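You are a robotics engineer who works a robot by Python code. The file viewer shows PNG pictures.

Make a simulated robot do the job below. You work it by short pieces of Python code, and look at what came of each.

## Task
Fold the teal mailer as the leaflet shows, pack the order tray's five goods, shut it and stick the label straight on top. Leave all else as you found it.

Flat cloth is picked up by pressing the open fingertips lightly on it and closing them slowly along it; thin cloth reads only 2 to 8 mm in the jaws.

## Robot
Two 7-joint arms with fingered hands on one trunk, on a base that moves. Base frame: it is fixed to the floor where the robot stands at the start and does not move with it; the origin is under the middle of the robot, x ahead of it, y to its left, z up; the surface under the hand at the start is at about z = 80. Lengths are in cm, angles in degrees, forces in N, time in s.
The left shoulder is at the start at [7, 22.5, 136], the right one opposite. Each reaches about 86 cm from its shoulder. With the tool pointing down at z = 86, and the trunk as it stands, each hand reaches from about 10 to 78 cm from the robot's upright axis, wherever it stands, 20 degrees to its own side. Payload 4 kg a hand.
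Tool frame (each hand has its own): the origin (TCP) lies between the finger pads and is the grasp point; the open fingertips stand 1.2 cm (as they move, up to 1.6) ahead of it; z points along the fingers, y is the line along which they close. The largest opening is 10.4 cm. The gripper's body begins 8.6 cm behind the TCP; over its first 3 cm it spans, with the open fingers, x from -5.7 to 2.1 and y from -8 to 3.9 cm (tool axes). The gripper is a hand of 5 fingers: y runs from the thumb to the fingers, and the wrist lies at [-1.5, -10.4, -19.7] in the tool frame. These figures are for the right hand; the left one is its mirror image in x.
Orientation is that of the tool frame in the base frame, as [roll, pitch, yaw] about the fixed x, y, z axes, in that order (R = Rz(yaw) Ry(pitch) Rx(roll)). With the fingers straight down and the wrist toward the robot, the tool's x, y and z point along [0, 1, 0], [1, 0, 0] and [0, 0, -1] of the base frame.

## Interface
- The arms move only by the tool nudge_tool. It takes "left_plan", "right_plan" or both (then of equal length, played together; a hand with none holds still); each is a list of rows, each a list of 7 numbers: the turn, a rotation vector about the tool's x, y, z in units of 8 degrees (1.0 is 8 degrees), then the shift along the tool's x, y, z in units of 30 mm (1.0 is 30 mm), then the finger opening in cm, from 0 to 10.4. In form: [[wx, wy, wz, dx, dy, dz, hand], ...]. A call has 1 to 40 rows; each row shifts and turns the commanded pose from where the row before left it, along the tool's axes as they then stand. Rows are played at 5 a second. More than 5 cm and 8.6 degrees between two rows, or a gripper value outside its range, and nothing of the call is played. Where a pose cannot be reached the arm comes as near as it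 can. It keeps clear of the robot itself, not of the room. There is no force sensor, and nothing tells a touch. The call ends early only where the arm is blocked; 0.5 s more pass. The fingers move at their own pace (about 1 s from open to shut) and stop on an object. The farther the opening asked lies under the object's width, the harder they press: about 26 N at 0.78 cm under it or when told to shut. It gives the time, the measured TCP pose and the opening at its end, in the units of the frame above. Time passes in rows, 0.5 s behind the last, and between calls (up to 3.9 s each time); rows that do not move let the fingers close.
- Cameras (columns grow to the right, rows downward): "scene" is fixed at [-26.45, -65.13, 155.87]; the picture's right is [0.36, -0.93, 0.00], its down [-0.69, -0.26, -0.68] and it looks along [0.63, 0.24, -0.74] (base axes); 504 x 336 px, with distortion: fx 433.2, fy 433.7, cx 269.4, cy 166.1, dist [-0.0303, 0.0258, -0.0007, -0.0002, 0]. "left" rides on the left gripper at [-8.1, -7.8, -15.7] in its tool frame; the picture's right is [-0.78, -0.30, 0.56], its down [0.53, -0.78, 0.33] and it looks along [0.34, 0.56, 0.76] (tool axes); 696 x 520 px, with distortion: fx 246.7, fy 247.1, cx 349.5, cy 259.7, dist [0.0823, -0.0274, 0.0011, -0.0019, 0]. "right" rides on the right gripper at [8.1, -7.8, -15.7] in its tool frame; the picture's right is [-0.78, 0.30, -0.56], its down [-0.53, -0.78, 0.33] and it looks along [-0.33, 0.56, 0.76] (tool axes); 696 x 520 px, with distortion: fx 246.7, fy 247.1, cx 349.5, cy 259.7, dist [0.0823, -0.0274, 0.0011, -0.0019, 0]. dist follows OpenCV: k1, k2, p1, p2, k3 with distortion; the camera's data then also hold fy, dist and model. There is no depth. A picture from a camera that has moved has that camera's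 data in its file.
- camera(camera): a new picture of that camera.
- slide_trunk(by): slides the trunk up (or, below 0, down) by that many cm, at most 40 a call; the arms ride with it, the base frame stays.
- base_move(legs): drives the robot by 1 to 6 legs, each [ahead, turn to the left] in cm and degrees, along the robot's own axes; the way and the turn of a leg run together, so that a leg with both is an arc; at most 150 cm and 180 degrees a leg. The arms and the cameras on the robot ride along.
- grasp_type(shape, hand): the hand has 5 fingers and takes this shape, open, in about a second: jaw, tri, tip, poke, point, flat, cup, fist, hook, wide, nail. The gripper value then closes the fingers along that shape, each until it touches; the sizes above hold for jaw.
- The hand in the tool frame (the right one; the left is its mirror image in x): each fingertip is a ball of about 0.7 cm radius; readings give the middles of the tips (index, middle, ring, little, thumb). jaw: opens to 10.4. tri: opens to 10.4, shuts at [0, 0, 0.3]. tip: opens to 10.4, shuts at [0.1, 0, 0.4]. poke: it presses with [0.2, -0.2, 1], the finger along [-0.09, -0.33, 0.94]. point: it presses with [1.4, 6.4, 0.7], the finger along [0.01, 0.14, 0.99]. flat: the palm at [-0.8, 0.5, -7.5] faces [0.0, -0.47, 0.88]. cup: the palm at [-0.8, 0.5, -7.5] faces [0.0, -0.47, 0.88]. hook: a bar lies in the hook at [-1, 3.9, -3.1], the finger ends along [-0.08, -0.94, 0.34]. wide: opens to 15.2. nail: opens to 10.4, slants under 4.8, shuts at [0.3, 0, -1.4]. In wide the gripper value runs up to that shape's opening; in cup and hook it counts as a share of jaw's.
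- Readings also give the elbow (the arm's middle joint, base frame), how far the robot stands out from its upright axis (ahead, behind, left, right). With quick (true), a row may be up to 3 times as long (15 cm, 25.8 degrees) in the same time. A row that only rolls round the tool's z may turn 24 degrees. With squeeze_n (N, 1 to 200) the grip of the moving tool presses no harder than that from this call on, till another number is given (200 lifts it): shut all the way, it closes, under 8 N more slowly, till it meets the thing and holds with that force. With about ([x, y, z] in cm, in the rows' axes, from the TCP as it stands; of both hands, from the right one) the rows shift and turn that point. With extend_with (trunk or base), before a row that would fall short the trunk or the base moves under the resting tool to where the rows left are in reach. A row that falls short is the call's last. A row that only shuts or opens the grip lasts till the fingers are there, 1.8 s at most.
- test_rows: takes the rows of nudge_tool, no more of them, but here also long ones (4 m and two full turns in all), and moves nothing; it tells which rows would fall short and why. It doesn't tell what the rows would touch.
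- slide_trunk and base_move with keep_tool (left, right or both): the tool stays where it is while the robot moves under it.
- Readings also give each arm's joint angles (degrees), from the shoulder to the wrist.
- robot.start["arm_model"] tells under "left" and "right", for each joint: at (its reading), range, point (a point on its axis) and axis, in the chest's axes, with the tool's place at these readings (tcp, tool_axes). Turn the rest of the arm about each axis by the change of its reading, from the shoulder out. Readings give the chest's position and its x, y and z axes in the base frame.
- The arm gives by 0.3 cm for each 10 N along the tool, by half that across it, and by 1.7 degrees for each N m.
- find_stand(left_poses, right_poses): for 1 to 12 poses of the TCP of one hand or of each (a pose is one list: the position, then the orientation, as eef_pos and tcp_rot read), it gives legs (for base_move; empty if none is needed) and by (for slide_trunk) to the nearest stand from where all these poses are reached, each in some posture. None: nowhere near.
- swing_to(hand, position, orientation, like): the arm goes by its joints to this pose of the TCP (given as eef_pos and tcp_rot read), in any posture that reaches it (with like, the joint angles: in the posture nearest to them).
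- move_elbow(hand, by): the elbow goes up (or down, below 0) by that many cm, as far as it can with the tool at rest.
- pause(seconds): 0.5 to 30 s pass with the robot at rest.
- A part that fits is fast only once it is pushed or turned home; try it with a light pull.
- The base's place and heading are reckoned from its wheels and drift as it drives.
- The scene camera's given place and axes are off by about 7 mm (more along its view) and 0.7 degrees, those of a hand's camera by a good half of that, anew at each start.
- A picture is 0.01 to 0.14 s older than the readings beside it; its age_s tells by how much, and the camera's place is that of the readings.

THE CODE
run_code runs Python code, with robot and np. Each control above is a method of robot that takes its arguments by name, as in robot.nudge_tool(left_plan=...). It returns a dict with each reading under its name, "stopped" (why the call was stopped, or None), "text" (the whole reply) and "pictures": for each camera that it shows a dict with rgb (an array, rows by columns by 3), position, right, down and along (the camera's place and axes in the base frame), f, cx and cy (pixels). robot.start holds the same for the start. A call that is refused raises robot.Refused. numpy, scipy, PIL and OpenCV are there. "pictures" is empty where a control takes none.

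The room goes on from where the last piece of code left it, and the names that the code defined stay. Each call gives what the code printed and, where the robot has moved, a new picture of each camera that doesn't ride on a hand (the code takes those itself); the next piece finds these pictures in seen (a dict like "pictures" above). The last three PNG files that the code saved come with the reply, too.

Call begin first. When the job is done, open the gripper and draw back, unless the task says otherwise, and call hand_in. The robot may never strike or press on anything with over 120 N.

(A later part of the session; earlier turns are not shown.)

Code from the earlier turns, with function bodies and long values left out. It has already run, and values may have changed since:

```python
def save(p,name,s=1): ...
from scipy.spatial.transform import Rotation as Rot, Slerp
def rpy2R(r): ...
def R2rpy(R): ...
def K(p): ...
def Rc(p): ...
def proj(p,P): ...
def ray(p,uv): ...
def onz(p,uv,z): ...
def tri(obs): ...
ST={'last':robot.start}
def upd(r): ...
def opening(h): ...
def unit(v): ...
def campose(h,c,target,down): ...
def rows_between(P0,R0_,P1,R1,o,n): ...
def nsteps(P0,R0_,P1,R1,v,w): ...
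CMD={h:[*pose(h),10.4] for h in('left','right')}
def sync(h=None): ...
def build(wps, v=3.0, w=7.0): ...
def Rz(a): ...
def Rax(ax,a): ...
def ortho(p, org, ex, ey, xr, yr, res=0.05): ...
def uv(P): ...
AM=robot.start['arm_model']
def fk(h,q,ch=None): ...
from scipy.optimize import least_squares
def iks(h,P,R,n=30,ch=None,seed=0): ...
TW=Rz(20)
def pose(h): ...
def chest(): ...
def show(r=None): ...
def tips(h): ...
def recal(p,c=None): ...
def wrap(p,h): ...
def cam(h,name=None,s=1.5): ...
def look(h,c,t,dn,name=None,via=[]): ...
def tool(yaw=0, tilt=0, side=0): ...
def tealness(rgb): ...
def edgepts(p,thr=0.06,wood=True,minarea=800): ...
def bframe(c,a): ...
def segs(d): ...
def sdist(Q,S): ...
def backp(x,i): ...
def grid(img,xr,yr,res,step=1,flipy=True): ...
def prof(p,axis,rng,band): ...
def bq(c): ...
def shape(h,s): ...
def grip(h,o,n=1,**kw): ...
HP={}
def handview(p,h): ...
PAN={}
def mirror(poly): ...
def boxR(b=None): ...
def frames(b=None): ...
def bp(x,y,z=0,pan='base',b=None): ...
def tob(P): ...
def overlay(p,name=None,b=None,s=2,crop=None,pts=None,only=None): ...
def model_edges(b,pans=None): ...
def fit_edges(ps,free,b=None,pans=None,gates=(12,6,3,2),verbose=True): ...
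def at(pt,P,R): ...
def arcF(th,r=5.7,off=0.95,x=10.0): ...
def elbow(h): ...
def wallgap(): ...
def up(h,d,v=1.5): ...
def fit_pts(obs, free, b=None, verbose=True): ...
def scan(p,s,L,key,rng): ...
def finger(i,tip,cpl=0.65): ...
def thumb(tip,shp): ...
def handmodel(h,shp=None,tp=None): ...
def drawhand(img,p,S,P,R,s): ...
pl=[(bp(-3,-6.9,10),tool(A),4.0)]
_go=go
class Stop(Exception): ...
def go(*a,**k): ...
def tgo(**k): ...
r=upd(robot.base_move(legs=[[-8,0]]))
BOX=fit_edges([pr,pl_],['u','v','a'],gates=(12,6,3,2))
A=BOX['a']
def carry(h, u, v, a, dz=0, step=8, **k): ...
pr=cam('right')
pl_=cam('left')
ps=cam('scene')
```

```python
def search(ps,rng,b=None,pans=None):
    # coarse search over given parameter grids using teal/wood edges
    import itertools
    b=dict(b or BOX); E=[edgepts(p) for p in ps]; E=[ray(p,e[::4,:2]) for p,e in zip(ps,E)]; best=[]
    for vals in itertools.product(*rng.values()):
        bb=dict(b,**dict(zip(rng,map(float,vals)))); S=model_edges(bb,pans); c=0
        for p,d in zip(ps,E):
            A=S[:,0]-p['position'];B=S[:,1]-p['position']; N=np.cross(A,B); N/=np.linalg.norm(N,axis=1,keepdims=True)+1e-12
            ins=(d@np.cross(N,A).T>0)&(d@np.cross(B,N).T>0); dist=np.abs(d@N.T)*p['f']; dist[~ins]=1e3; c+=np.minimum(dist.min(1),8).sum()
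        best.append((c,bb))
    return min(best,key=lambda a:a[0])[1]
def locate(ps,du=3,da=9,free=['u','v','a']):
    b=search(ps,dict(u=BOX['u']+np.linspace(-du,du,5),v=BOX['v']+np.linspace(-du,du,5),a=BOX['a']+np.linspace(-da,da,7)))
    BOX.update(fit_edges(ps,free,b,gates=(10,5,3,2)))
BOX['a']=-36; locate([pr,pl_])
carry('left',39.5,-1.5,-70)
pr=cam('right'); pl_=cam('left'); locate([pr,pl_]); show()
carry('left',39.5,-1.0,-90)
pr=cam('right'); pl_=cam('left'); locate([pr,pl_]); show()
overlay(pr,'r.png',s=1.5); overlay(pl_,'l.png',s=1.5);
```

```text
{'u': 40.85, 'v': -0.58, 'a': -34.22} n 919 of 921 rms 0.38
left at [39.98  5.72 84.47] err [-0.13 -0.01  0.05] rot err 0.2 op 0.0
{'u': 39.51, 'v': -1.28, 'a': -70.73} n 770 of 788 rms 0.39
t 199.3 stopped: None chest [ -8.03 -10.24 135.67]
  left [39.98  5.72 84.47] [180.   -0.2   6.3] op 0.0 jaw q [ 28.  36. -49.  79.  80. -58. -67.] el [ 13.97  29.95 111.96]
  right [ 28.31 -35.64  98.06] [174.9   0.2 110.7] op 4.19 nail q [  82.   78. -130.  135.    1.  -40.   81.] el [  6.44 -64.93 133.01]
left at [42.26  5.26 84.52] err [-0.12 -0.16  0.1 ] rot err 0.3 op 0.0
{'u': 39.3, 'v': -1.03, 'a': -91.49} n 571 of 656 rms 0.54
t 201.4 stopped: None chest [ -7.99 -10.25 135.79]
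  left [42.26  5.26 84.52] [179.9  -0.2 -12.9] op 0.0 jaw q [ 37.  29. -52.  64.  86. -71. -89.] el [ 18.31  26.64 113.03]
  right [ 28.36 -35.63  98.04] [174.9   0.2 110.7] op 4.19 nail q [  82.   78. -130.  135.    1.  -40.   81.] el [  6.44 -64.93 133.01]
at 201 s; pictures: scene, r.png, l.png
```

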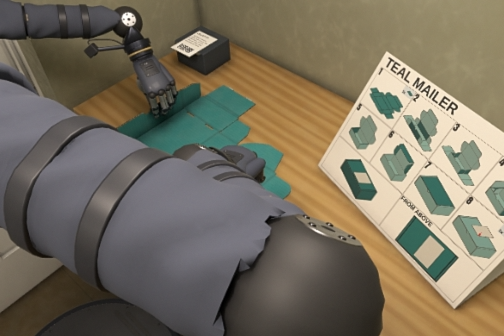

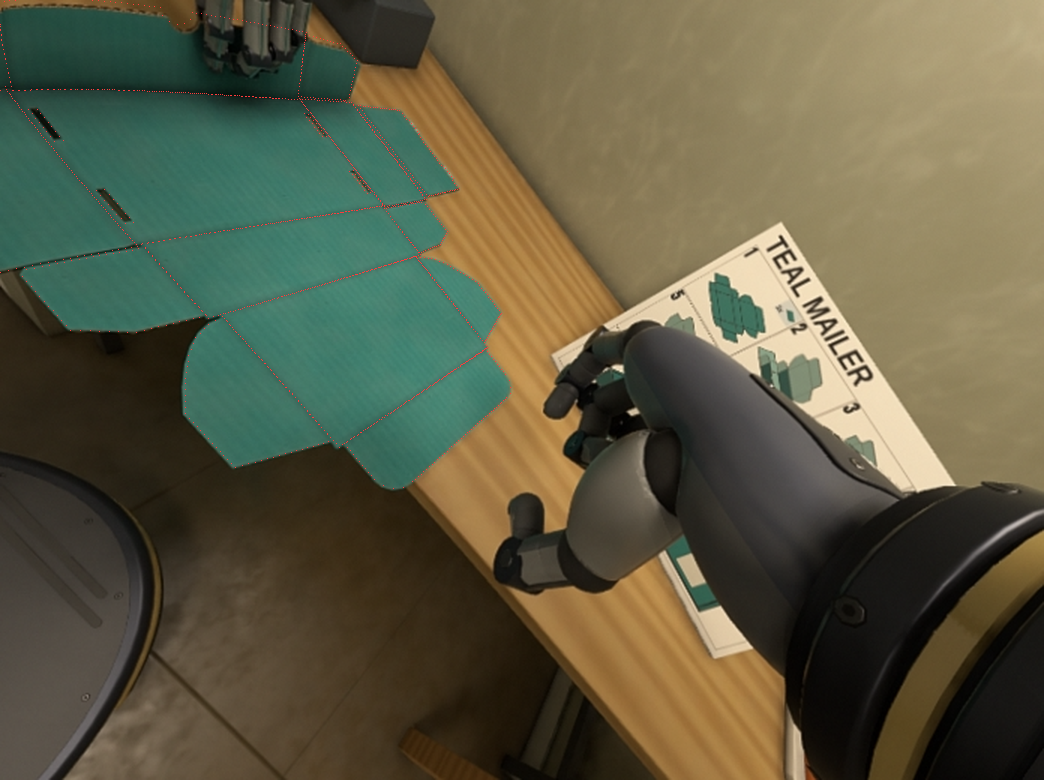

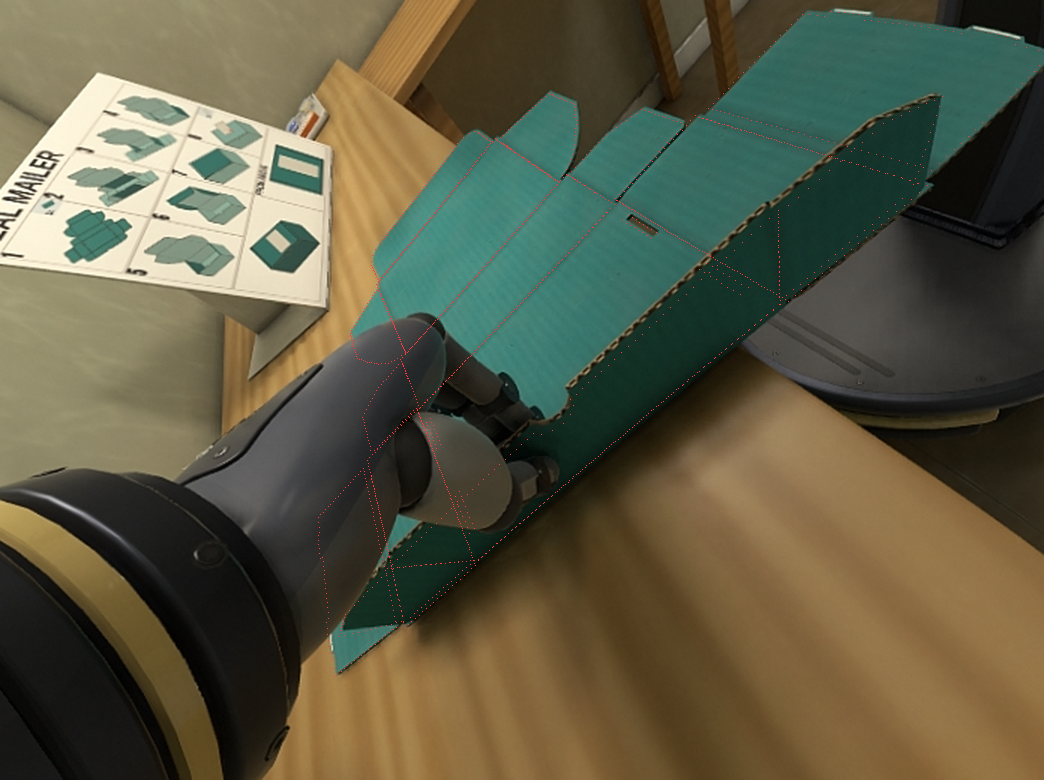

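```python
def poly_dist(Q,poly):
    A=np.array(poly,float); B=np.roll(A,-1,0); D=B-A; T=np.clip(((Q[:,None,:2]-A)*D).sum(2)/(D*D).sum(1),0,1)
    d=np.linalg.norm(Q[:,None,:2]-A-T[...,None]*D,axis=2).min(1)
    x,y=Q[:,0:1],Q[:,1:2]; ins=(((A[:,1]>y)!=(B[:,1]>y))&(x<A[:,0]+(y-A[:,1])*D[:,0]/np.where(D[:,1]==0,1e-9,D[:,1]))).sum(1)%2==1
    return np.hypot(np.where(ins,0,d),Q[:,2])
def boxdist(W,lo,hi): 
    d=np.maximum(np.array(lo)-W,W-np.array(hi)); return np.linalg.norm(np.maximum(d,0),axis=1)+np.minimum(d.max(1),0)
LFa=np.array([57.4,-35.2,80.]); LFx=unit([45.0-57.4,-75.7+35.2,0]); LFn=np.array([-LFx[1],LFx[0],0]); LFy=unit(LFn*13.5+np.array([0,0,28.])); LFR=np.c_[LFx,LFy,np.cross(LFx,LFy)]
NAMES={0:'itip',1:'mtip',2:'rtip',3:'ltip',4:'ttip',10:'idx',11:'mid',12:'ring',13:'lit',14:'thumb',20:'palm',21:'wrist',22:'cam'}
def clear(S,P,R,b=None,skip=(),other=None,lim=0.8,raw=False):
    W=S[:,:3]@R.T+P; F=frames(b); D={}
    for k,v in PAN.items(): D[k]=poly_dist((W-F[k][1])@F[k][0],v[3])-S[:,3]-0.1
    D['table']=boxdist(W,[31.4,-114.6,76.5],[82.8,28.6,80])-S[:,3]
    D['leaflet']=poly_dist((W-LFa)@LFR,[(0,0),(42.4,0),(42.4,31),(0,31)])-S[:,3]-0.3
    D['printer']=boxdist(W,[61,11,80],[77,27,89])-S[:,3]
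    D['wall']=np.minimum(boxdist(W,[31,34.3,0],[200,200,300]),83.3-W[:,0])-S[:,3]
    if other is not None:
        S2,P2,R2_=other; W2=S2[:,:3]@R2_.T+P2; D['hand']=(np.linalg.norm(W[:,None]-W2,axis=2)-S2[:,3]).min(1)-S[:,3]
    out={}
    for k,d in D.items():
        d=d.copy()
        for pk,labs in skip:
            if pk==k or pk=='*': d[np.isin(S[:,4],labs)]=99
        i=d.argmin(); out[k]=(d[i],NAMES[int(S[i,4])])
    if raw: return out
    return ' '.join('%s:%s%.1f'%(k,n,d) for k,(d,n) in out.items() if d<(lim if k not in('hand','leaflet','wall') else lim+1.5))
TIPS={k:v[1] for k,v in HP.items()}
def HM(h,shp,o=None):
    if shp=='jaw':
        tp=TIPS[('jaw',0)]+(TIPS[('jaw',10.4)]-TIPS[('jaw',0)])*(o/10.4)
    else: tp=TIPS[(shp,4 if shp=='nail' else None)]
    return handmodel(h,shp,tp)
grip('left',4); up('left',6)
pr=cam('right'); pl_=cam('left'); locate([pr,pl_],du=0.5,da=2); A=BOX['a']
LH=(bp(3,-0.3,0.5),tool(A+45)); SL=HM('left','jaw',7.5)
print('hold',clear(SL,*LH,dict(BOX,B=90)))
PT=np.array([1.41,6.8,-0.17]); SP=HM('right','point')
def arcB(th,r,x,off=0.9):
    t=np.radians(th); return bp(x,6.9+r*np.cos(t)+off*np.sin(t),r*np.sin(t)-off*np.cos(t))
pl=[at(PT,bp(19,18,-2),tool(30,68)),at(PT,bp(9.5,15.8,-1.4),tool(30,68))]
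for th,x,tl in((0,9.5,68),(15,9.3,68),(30,8.5,66),(45,7.5,62),(60,6.5,58),(75,6,52),(92,6,46)):
    w=at(PT,arcB(th,8.8,x),tool(30+th*0.25,tl)); pl.append(w); print(th,clear(SP,*w,dict(BOX,B=th),other=(SL,*LH)))
print(clear(SP,*pl[0]),'|',clear(SP,*pl[1]))
go(right=[(np.array([18,-32,92.]),tool(30,40))]+pl,test=True)
```

```text
{'u': 39.12, 'v': -1.0, 'a': -92.46} n 614 of 612 rms 0.59
hold base:mtip-0.8 table:mtip-0.5
0 L:idx-0.3 Dr:idx-0.9
15 L:idx-0.3 Dr:idx-0.3
30 L:idx-0.1 Dr:idx0.1
45 L:itip0.0
60 L:itip0.0
75 L:itip0.0
92 L:itip0.0
 | L:idx0.1 Dr:idx-0.4
TEST right hand would fall short: row 14, 17 (row 14: joint 7 at its end (1 is at the shoulder); short by 1.7 cm and 2.0 degrees; another posture of the arm reaches the last pose; with extend_with the robot looks for a place from which the rows are in reach)
at 204 s; pictures: scene
```

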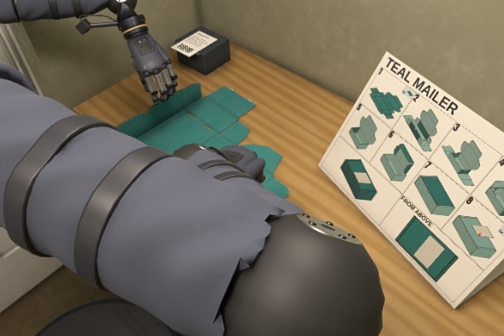

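```python
ch=chest()
for dz in(0,-15):
  for yaw,tl in((35,74),(55,74)):
    w=at(PT,bp(12,16,-1.4),tool(yaw,tl)); sol=iks('right',*w,n=14,ch=(ch[0]+[0,0,dz],ch[1])); print(dz,yaw,tl,len(sol))
    for m,q,e in sol[:5]: print('   ',round(m),q.round(0),e.round(0))
```

```text
0 35 74 0
0 55 74 0
-15 35 74 7
    48 [-14.  25. -43.  71.  16.  66.  -4.] [ -7. -45.  91.]
    46 [ -7.  30. -58.  71.  30.  69. -12.] [ -4. -48.  91.]
    35 [-22.  12. -19.  71. -12.  66.  13.] [-12. -39.  90.]
    28 [  19.   33. -104.   71.   65.   87.  -28.] [  7. -49.  94.]
    4 [ -23.    8.  -13.   71.  160.  -67. -162.] [-12. -37.  90.]
-15 55 74 4
    44 [ -7.  26. -39.  65.  -6.  71.  21.] [ -3. -46.  91.]
    43 [-11.  20. -27.  65. -18.  72.  28.] [ -5. -43.  90.]
    29 [ -14.    6.   -2.   65.  135.  -80. -139.] [ -7. -36.  89.]
    27 [  33.   33. -120.   65.   61.   88.  -13.] [ 13. -49.  96.]
at 204 s; pictures: none, as the robot has not moved
```

```python
def swing(h,P,R,like=None):
    kw=dict(hand=h,position=[float(a) for a in TW.T@P],orientation=[float(a) for a in R2rpy(TW.T@R)])
    if like is not None: kw['like']=[float(a) for a in like]
    r=upd(robot.swing_to(**kw)); sync(h)
    if r['stopped']: show(); raise Stop(r['stopped'])
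    print('swung',h,pose(h)[0]-P,np.round(r[h+'_joint angles']),elbow(h))
def trunk(by,keep=None):
    r=upd(robot.slide_trunk(by=by,**({'keep_tool':keep} if keep else {}))); sync()
    if r['stopped']: show(); raise Stop(r['stopped'])
tgo(left=(bp(3,-0.3,11),tool(A+45),7.5))
w=at(PT,[22,-30,101],tool(35,70)); print(w[0])
sol=iks('right',*w,n=10)
for m,q,e in sol[:5]: print('   ',round(m),q.round(0),e.round(0))
swing('right',*w,like=[-14,25,-43,85,16,60,-4])
shape('right','point'); CMD['right'][2]=0
trunk(-17,'left'); show()
```

```text
left at [35.95 -0.58 91.05] err [-0.19 -0.01 -0.07] rot err 0.2 op 7.52
[ 21.03 -32.4   94.55]
    22 [ -38.    7.   17.   94.  142.  -71. -132.] [-20. -37. 109.]
    13 [-30. -10.  36.  94. -58.  86.  62.] [-16. -28. 107.]
    2 [149. 130. 145.  94.  27.  67.  -3.] [-11. -57. 116.]
Traceback (most recent call last):
  File "code43", line 15, in <module>
    swing('right',*w,like=[-14,25,-43,85,16,60,-4])
    ~~~~~^^^^^^^^^^^^^^^^^^^^^^^^^^^^^^^^^^^^^^^^^^
  File "code43", line 5, in swing
    r=upd(robot.swing_to(**kw)); sync(h)
          ~~~~~~~~~~~~~~^^^^^^
Refused: it found no way there; nothing moved
at 207 s; pictures: scene
```

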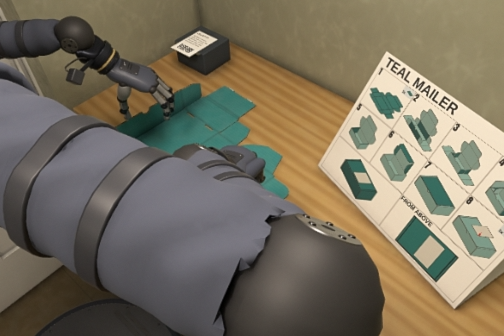

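```python
def ikn(h,P,R,q0,ch=None,wq=0.02):
    lo,hi=np.array(AM[h]['range']).T; q0=np.clip(np.array(q0,float),lo+2,hi-2)
    def f(q):
        p,r,_,_=fk(h,q,ch); return np.r_[p-P,np.degrees(Rot.from_matrix(R.T@r).as_rotvec())*0.3,(q-q0)*wq*0.1]
    s=least_squares(f,q0,bounds=(lo+1,hi-1),max_nfev=60); return s.x,float(np.linalg.norm(s.fun[:6])),fk(h,s.x,ch)[2][3]
for q in([0,30,-45,100,10,30,0],[5,35,-50,100,20,45,-10],[10,35,-45,110,0,10,20]):
    P,R,pts,_=fk('right',q); print(P,R[:,2],R[:,1],pts[3])
for P,R in (([30,-32,98],tool(35,35)),([30,-34,100],tool(35,50))):
    q,e,el=ikn('right',np.array(P,float),R,[0,30,-45,100,10,30,0]); print(q.round(0),e,el)
    try:
        swing('right',np.array(P,float),R,like=q); break
    except robot.Refused as ex: print(ex)
show()
```

```text
[ 35.65 -10.32 101.94] [ 0.7   0.64 -0.31] [0.09 0.35 0.93] [ -0.07 -48.11 106.64]
[ 35.6  -12.71 107.38] [ 0.74  0.67 -0.08] [-0.12  0.24  0.96] [  2.21 -50.54 108.23]
[ 39.64 -10.46 107.44] [ 0.64  0.62 -0.45] [0.15 0.47 0.87] [  4.72 -50.66 108.75]
[-33.  57. -12. 123.  24.   0.  14.] 0.0014333805891344488 [ -9.84 -60.18 119.44]
swung right [-0.14 -0.02  0.01] [-33.  57. -12. 123.  12.   1.  26.] [ -9.93 -60.27 119.69]
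t 211.9 stopped: None chest [ -8.18 -10.31 135.86]
  left [35.93 -0.61 91.07] [180.   -0.1  42.7] op 7.52 jaw q [ 18.  38. -47. 110.  36. -56.   3.] el [  9.06  31.2  110.38]
  right [ 29.86 -32.02  98.01] [144.8  -0.1 125.3] op 4.19 nail q [-33.  57. -12. 123.  12.   1.  26.] el [ -9.93 -60.27 119.69]
at 212 s; pictures: scene
```

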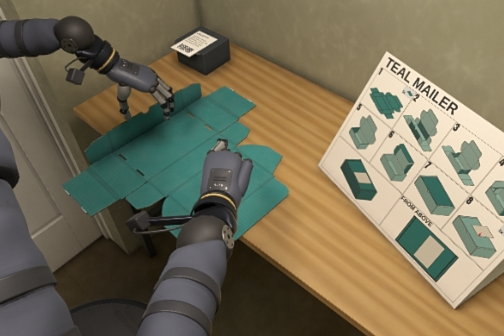

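```python
shape('right','point'); CMD['right'][2]=0
tgo(right=at(PT,[24,-32,103],tool(35,55)))
go(left=(bp(3,-0.3,19.5),None),quiet=True)
trunk(-9); 
tgo(left=(bp(3,-0.3,10.5),tool(A+45)))
trunk(-8); show()
tgo(left=(bp(3,-0.3,0.5),tool(A+45)),v=0.7); print(tob(tips('left')))
pl=[at(PT,bp(20,25,3),tool(35,72)),at(PT,bp(19.5,22,-2.2),tool(35,74)),at(PT,bp(9.6,16,-1.6),tool(35,74))]
for w in pl: print(clear(SP,*w))
tgo(right=pl,v=1.5); show(); print(ST['last']['right_fingertips'])
pr=cam('right'); pl_=cam('left'); overlay(pr,'r.png',s=1.5); overlay(pl_,'l.png',s=1.5);
```

```text
right at [ 21.69 -35.27  97.4 ] err [-0.04  0.04  0.07] rot err 0.4 op 0.01
left at [36.06 -0.73 90.5 ] err [-0.07 -0.16 -0.12] rot err 0.2 op 7.52
t 219.3 stopped: None chest [ -8.06 -10.21 118.79]
  left [36.03 -0.64 82.55] [179.9  -0.1  42.8] op 7.52 jaw q [ 24.  40. -43. 121.  42. -69.   8.] el [11.55 31.81 95.28]
  right [ 21.66 -35.14  80.49] [125.2   0.1 124.7] op 0.01 point q [-52.  46.  -2. 111.   8.  41.  18.] el [-18.62 -56.1  103.44]
left at [36.21 -0.61 81.36] err [ 0.08 -0.04  0.74] rot err 0.5 op 7.43
[[ 0.25  3.32  0.91]
 [-0.94  2.05  0.94]
 [-2.21  1.01  1.22]
 [-3.29 -0.    2.65]
 [ 6.07 -3.61  1.02]]


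L:idx0.4 Dr:idx0.2
right at [ 28.18 -18.88  71.87] err [-0.07 -0.17 -0.07] rot err 0.4 op 0.01
t 225.6 stopped: None chest [ -8.28 -10.22 118.73]
  left [36.21 -0.57 81.38] [179.4   0.   42.1] op 7.48 jaw q [ 23.  39. -44. 119.  42. -66.   6.] el [11.09 31.74 95.09]
  right [ 28.18 -18.88  71.87] [105.8   0.3 125. ] op 0.01 point q [-19.  17. -25.  75.  -5.  61.  10.] el [-10.11 -41.58  88.28]
[[1.33, 5.96, 0.28], [-1.0, -0.72, -5.75], [-2.49, -0.9, -6.23], [-3.7, -0.89, -6.68], [1.69, 3.16, -2.74]]
at 226 s; pictures: scene, r.png, l.png
```

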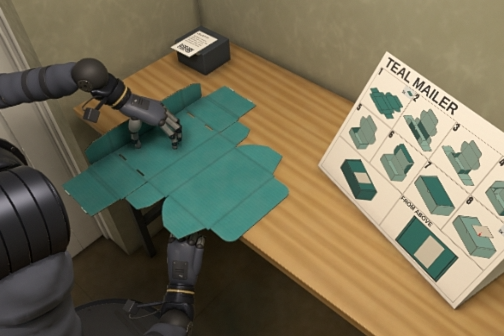

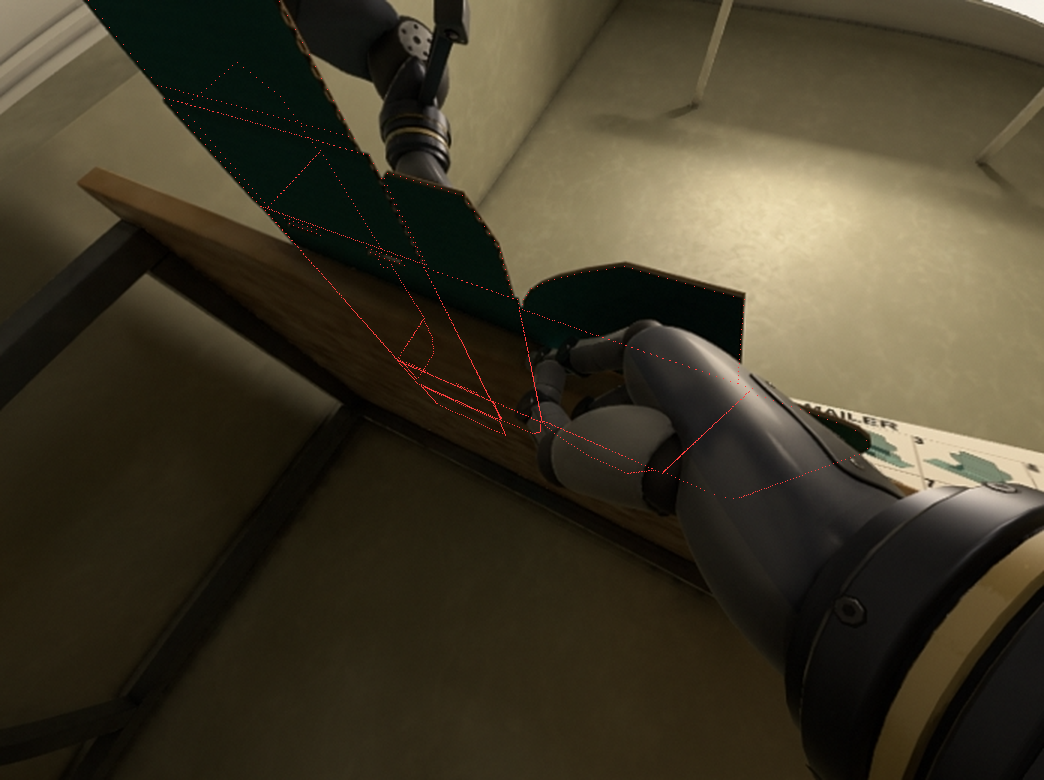

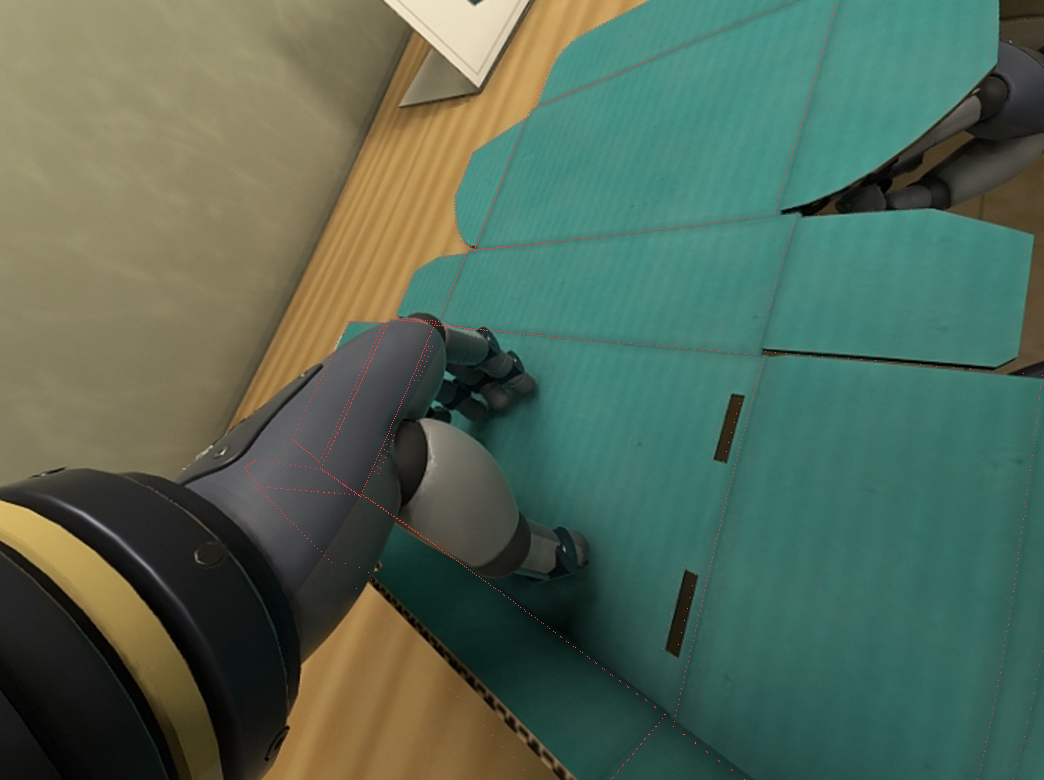

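```python
PT=np.array([1.33,5.9,0.2]); SP=handmodel('right')
pl=[]
for th,x,tl in((0,9.4,74),(15,9.0,74),(30,7.8,72),(50,6.0,68)):
    w=at(PT,arcB(th,8.6,x),tool(35+th*0.25,tl)); pl.append(w); print(th,clear(SP,*w,dict(BOX,B=th),other=(SL,*LH)))
tgo(right=pl,v=1.0); print(ST['last']['right_fingertips'][0],tob(tips('right')[0]))
BOX['B']=45
pr=cam('right'); pl_=cam('left'); overlay(pr,'r.png',s=1.5); overlay(pl_,'l.png',s=1.5);
```

```text
0 L:idx-0.4 Dr:idx-0.8
15 L:idx-0.3 Dr:idx-0.2
30 L:itip-0.0 Dr:idx0.4
50 L:itip-0.0
right at [ 31.79 -16.62  80.62] err [-0.13 -0.1  -0.11] rot err 0.3 op 0.01
[1.31, 6.19, 0.16] [ 6.07 13.17  6.17]
at 228 s; pictures: scene, r.png, l.png
```

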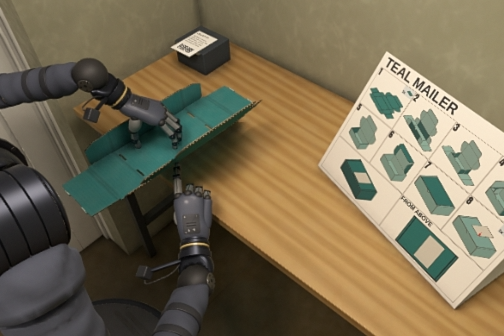

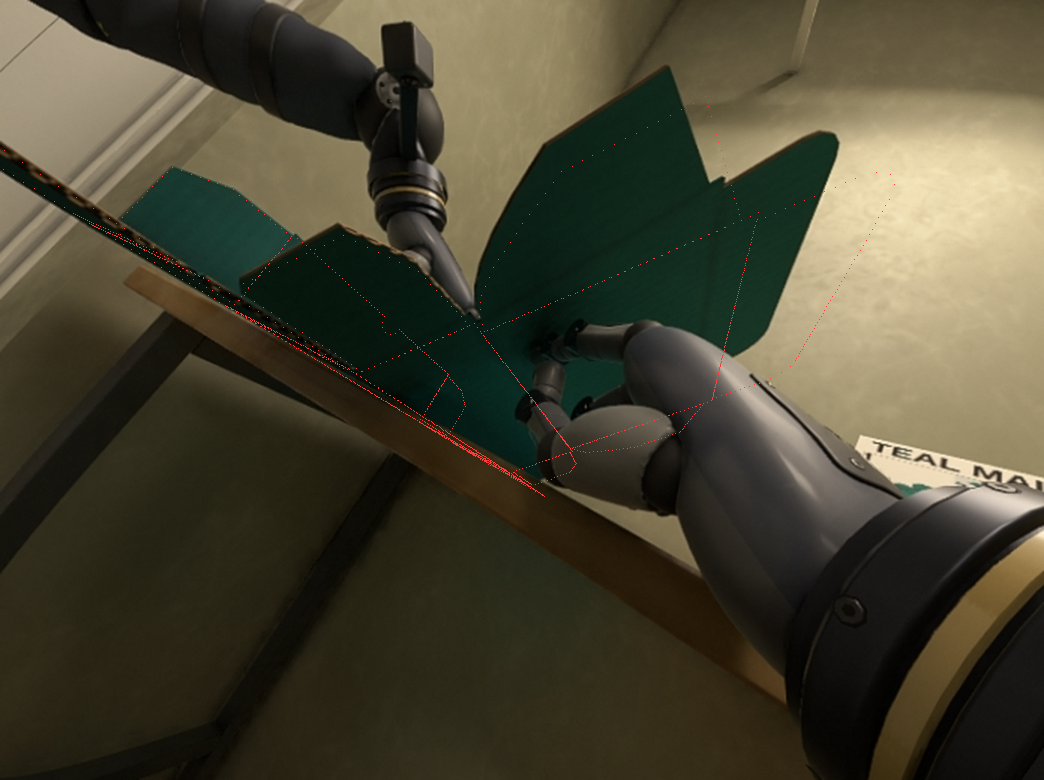

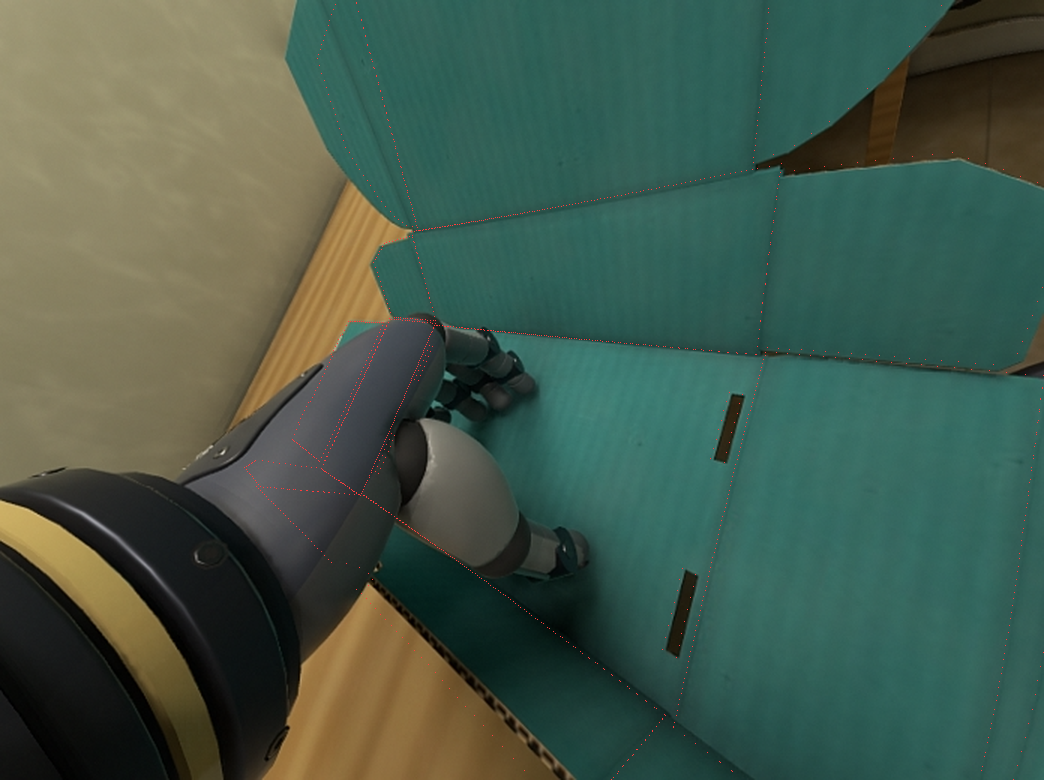

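```python
pl=[]
for th,r,x,tl in((62,8.2,5,62),(75,7.4,4,55),(86,6.5,3.5,48),(96,6.0,3,42)):
    w=at(PT,arcB(th,r,x),tool(35+th*0.35,tl)); pl.append(w); print(th,clear(SP,*w,dict(BOX,B=th),other=(SL,*LH)),'|',clear(SL,*LH,dict(BOX,B=th,L=10)))
tgo(right=pl,v=1.0); print(ST['last']['right_fingertips'][0],tob(tips('right')[0]))
BOX['B']=92
pl_=cam('left'); overlay(pl_,'a.png',s=1.5)
tgo(right=[at(PT,arcB(80,6.5,3.5),tool(65,48)),at(PT,arcB(60,7.5,5),tool(55,62)),at(PT,bp(12,18,6),tool(45,66))],v=1.5)
BOX['B']=55
pr=cam('right'); pl_=cam('left'); overlay(pr,'r.png',s=1.5); overlay(pl_,'l.png',s=1.5);
```

```text
62 B:itip0.7 L:itip-0.0 | base:mtip-0.8 table:mtip-0.5
75 B:itip0.1 L:itip-0.0 | base:mtip-0.8 table:mtip-0.5
86 B:itip-0.1 L:itip0.0 | base:mtip-0.8 table:mtip-0.5
96 B:itip-0.1 L:itip0.3 | base:mtip-0.8 table:mtip-0.5
right at [ 35.18 -12.94  82.44] err [-0.23 -0.21  0.06] rot err 0.7 op 0.01
[1.52, 6.44, -0.13] [3.36 7.21 6.78]
right at [ 25.31 -21.36  80.6 ] err [-0.16 -0.12 -0.21] rot err 0.2 op 0.01
at 233 s; pictures: scene, a.png, r.png, l.png
```

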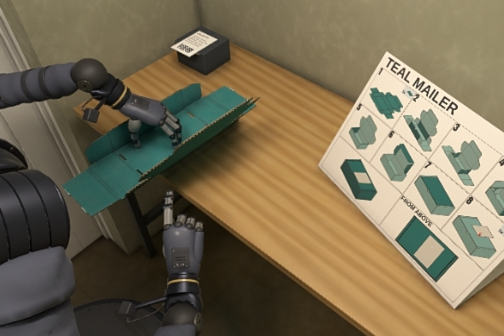

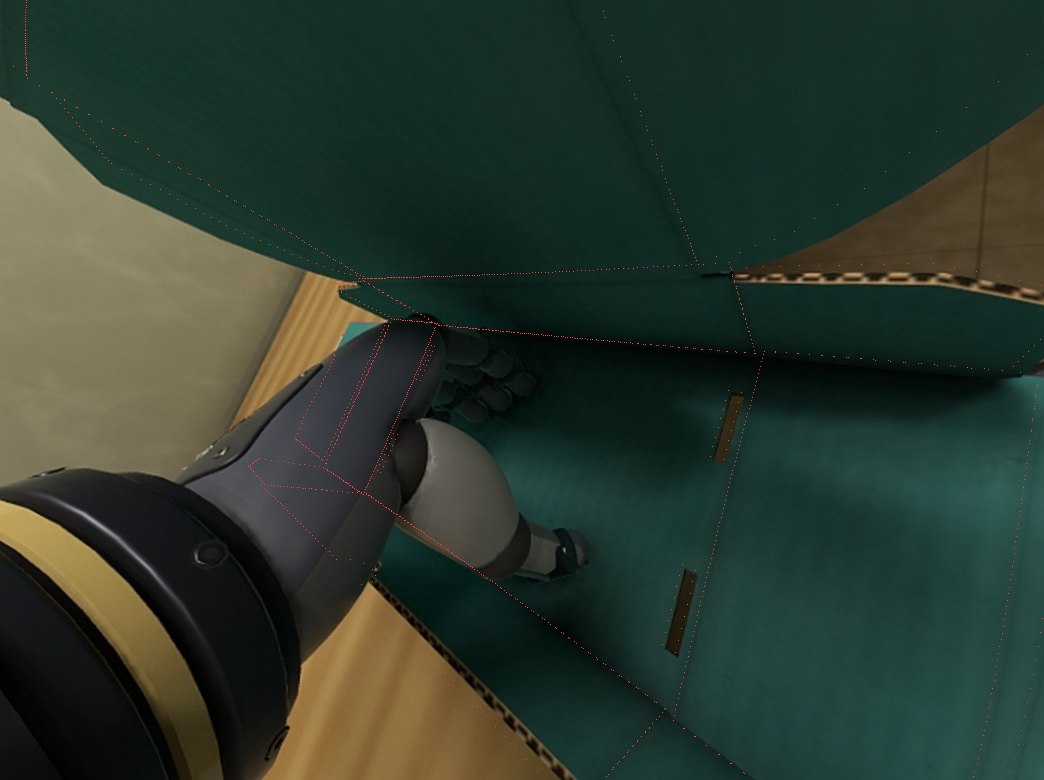

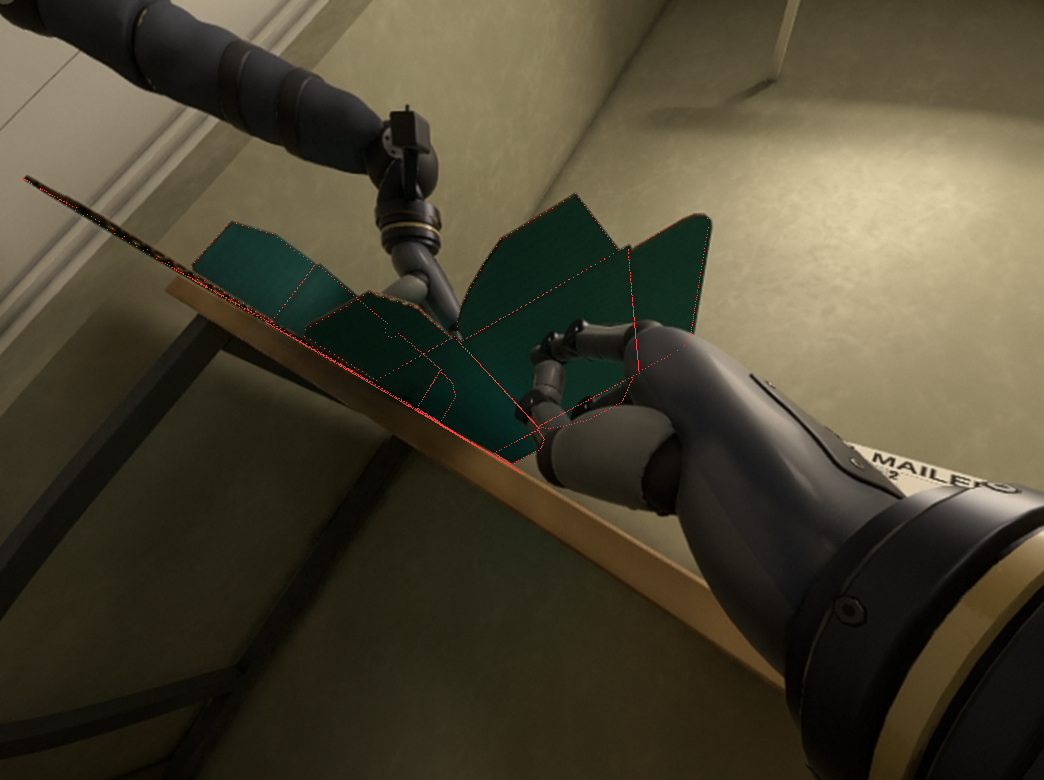

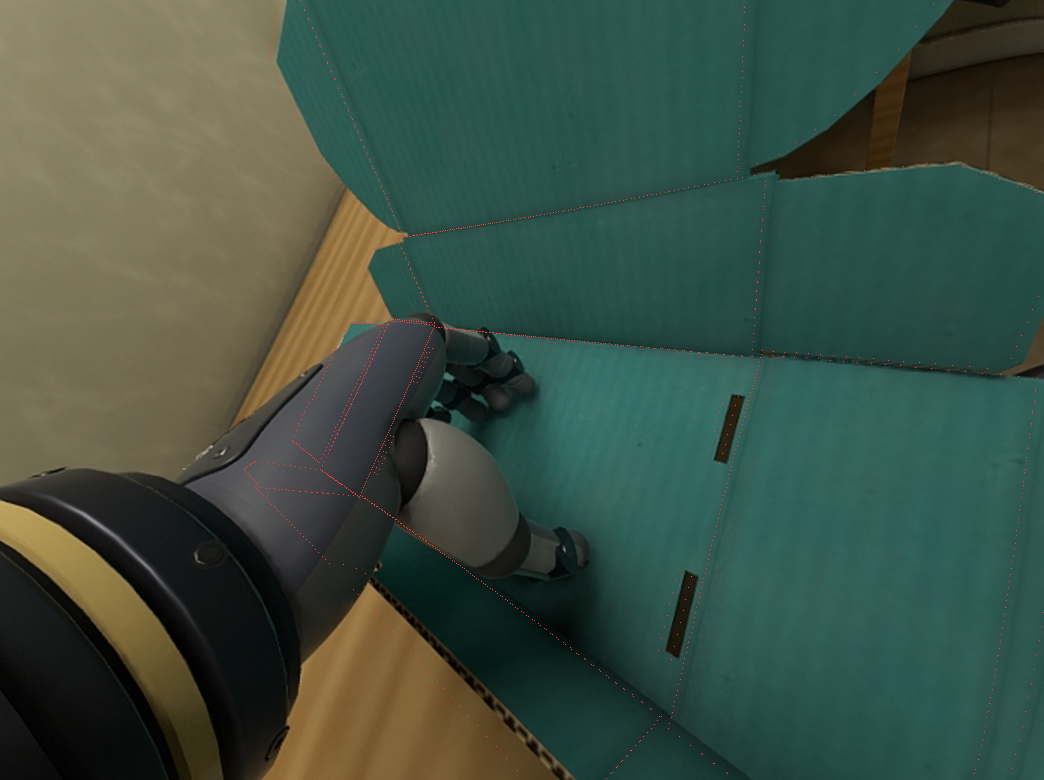

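```python
BOX['F']=85
for y,o,tl in((-6.0,7,-2),(-6.6,6,-1),(-6.5,7,0)):
    LH=(bp(2.5,y,0.5),tool(A,tl)); SL=HM('left','jaw',o); print(y,o,clear(SL,*LH,dict(BOX,B=132,L=3),lim=1.5))
LH=(bp(2.5,-6.4,0.55),tool(A,-2)); SL=HM('left','jaw',6.5)
up('left',9); tgo(left=(bp(2.5,-6.4,9.5),tool(A,-2),6.5)); go(left=LH,v=1.0); print(tob(tips('left')))
pl=[]
for th,r,x,yw,tl in((55,7.5,5,55,62),(70,7,3.5,62,55),(86,6.2,2.5,68,46),(100,6.0,2,72,40),(115,6,2,75,32),(130,6,2,78,24)):
    w=at(PT,arcB(th,r,x),tool(yw,tl)); pl.append(w); print(th,clear(SP,*w,dict(BOX,B=th),other=(SL,*LH)))
go(right=pl,test=True)
```

```text
-6.0 7 base:itip-0.8 F:palm-0.1 L:palm-0.0 T:wrist-1.1 table:mtip-0.7
-6.6 6 base:mtip-0.8 F:palm0.4 L:palm0.4 T:wrist-0.3 table:mtip-0.6
-6.5 7 base:mtip-0.8 F:palm0.5 L:palm0.4 T:wrist-0.0 table:mtip-0.5
left at [36.98  5.43 89.66] err [ 0.09 -0.07  0.04] rot err 0.7 op 6.55
left at [36.85  5.46 81.53] err [-0.04 -0.04  0.86] rot err 1.3 op 6.48
[[  3.18  -2.41   1.  ]
 [  1.43  -2.44   1.02]
 [ -0.15  -2.38   1.29]
 [ -1.72  -2.14   2.58]
 [  2.45 -10.37   1.09]]
55 B:itip0.2 L:itip-0.0
70 B:itip-0.0 L:itip-0.0
86 B:itip-0.1 L:itip0.2
100 B:itip-0.1 L:itip0.3
115 B:itip-0.1 L:itip0.3
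130 B:itip-0.1 L:itip0.3
TEST every row is in reach
at 239 s; pictures: scene
```

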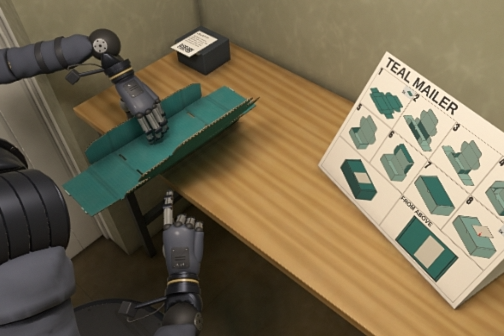

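```python
go(right=pl,v=1.0); print(ST['last']['right_fingertips'][0],tob(tips('right')[0]))
BOX['B']=127
pr=cam('right'); overlay(pr,'a.png',s=1.5)
back=[pl[4],pl[3],pl[2],at(PT,bp(6,14,7),tool(62,48))]
go(right=back,v=1.5)
BOX['B']=86
pr=cam('right'); pl_=cam('left'); overlay(pr,'r.png',s=1.5); overlay(pl_,'l.png',s=1.5);
```

```text
right at [ 36.92 -10.38  83.18] err [-0.21 -0.11  0.1 ] rot err 0.7 op 0.01
[1.38, 6.44, -0.03] [2.23 3.48 5.77]
right at [ 31.83 -19.26  82.75] err [ 0.05 -0.28 -0.12] rot err 0.4 op 0.01
at 247 s; pictures: scene, a.png, r.png, l.png
```

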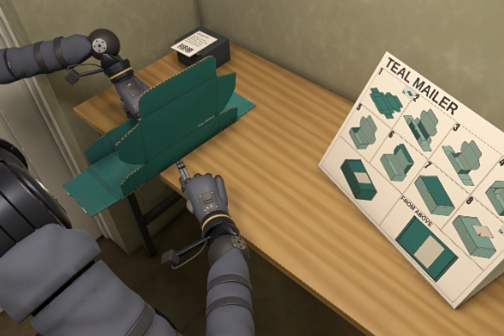

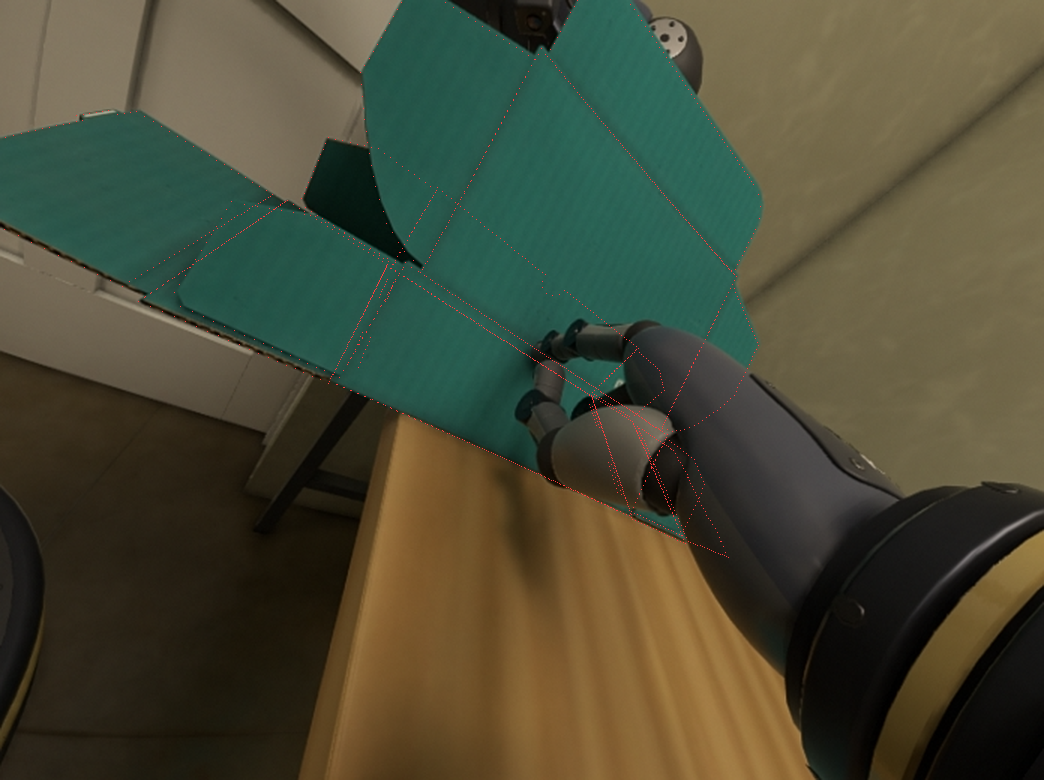

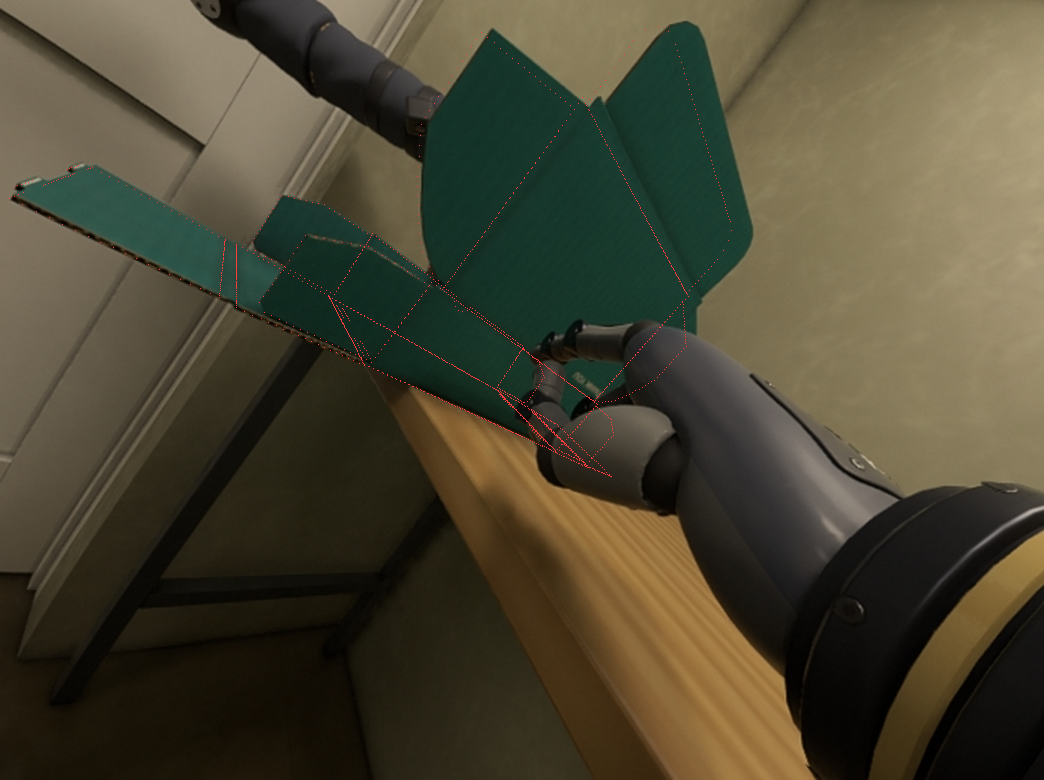

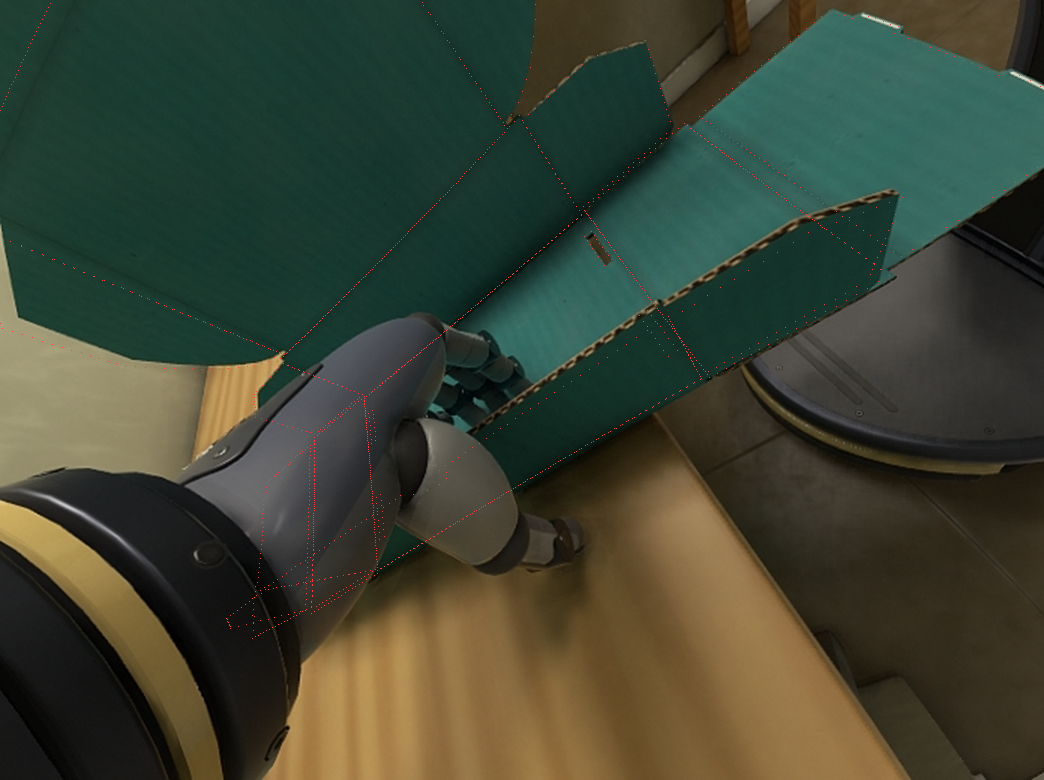

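```python
w=at(PT,arcB(135,6,2),tool(78,22))
go(right=pl[2:]+[w],v=1.3); print(ST['last']['right_fingertips'][0],tob(tips('right')[0]))
go(right=[pl[5]]+back,v=1.5)
go(right=at(PT,bp(16,20,12),tool(45,40)),v=2)
pr=cam('right'); pl_=cam('left'); ps=cam('scene')
BOX['B']=88; BOX['F']=87
overlay(pr,'r.png',s=1.5); overlay(pl_,'l.png',s=1.5); show()
```

```text
right at [ 37.01 -10.14  82.97] err [-0.12 -0.24 -0.  ] rot err 0.3 op 9.63
[1.32, 6.15, -0.06] [2.07 3.42 5.24]
right at [ 31.96 -19.09  82.74] err [ 0.18 -0.12 -0.13] rot err 0.0 op 9.63
right at [ 19.88 -24.69  88.39] err [-0.05 -0.16 -0.09] rot err 0.5 op 9.63
t 254.8 stopped: None chest [ -8.22 -10.31 118.76]
  left [36.87  5.39 81.44] [-179.4   -0.3   -2.9] op 6.56 jaw q [ 32.  44. -42. 102.  82. -75. -56.] el [13.97 33.78 98.74]
  right [ 19.88 -24.69  88.39] [139.9   0.4 135.2] op 9.63 point q [-55.  56.  -2. 142.  -9.   2.  35.] el [-15.45 -60.04 106.36]
at 255 s; pictures: scene, r.png, l.png
```

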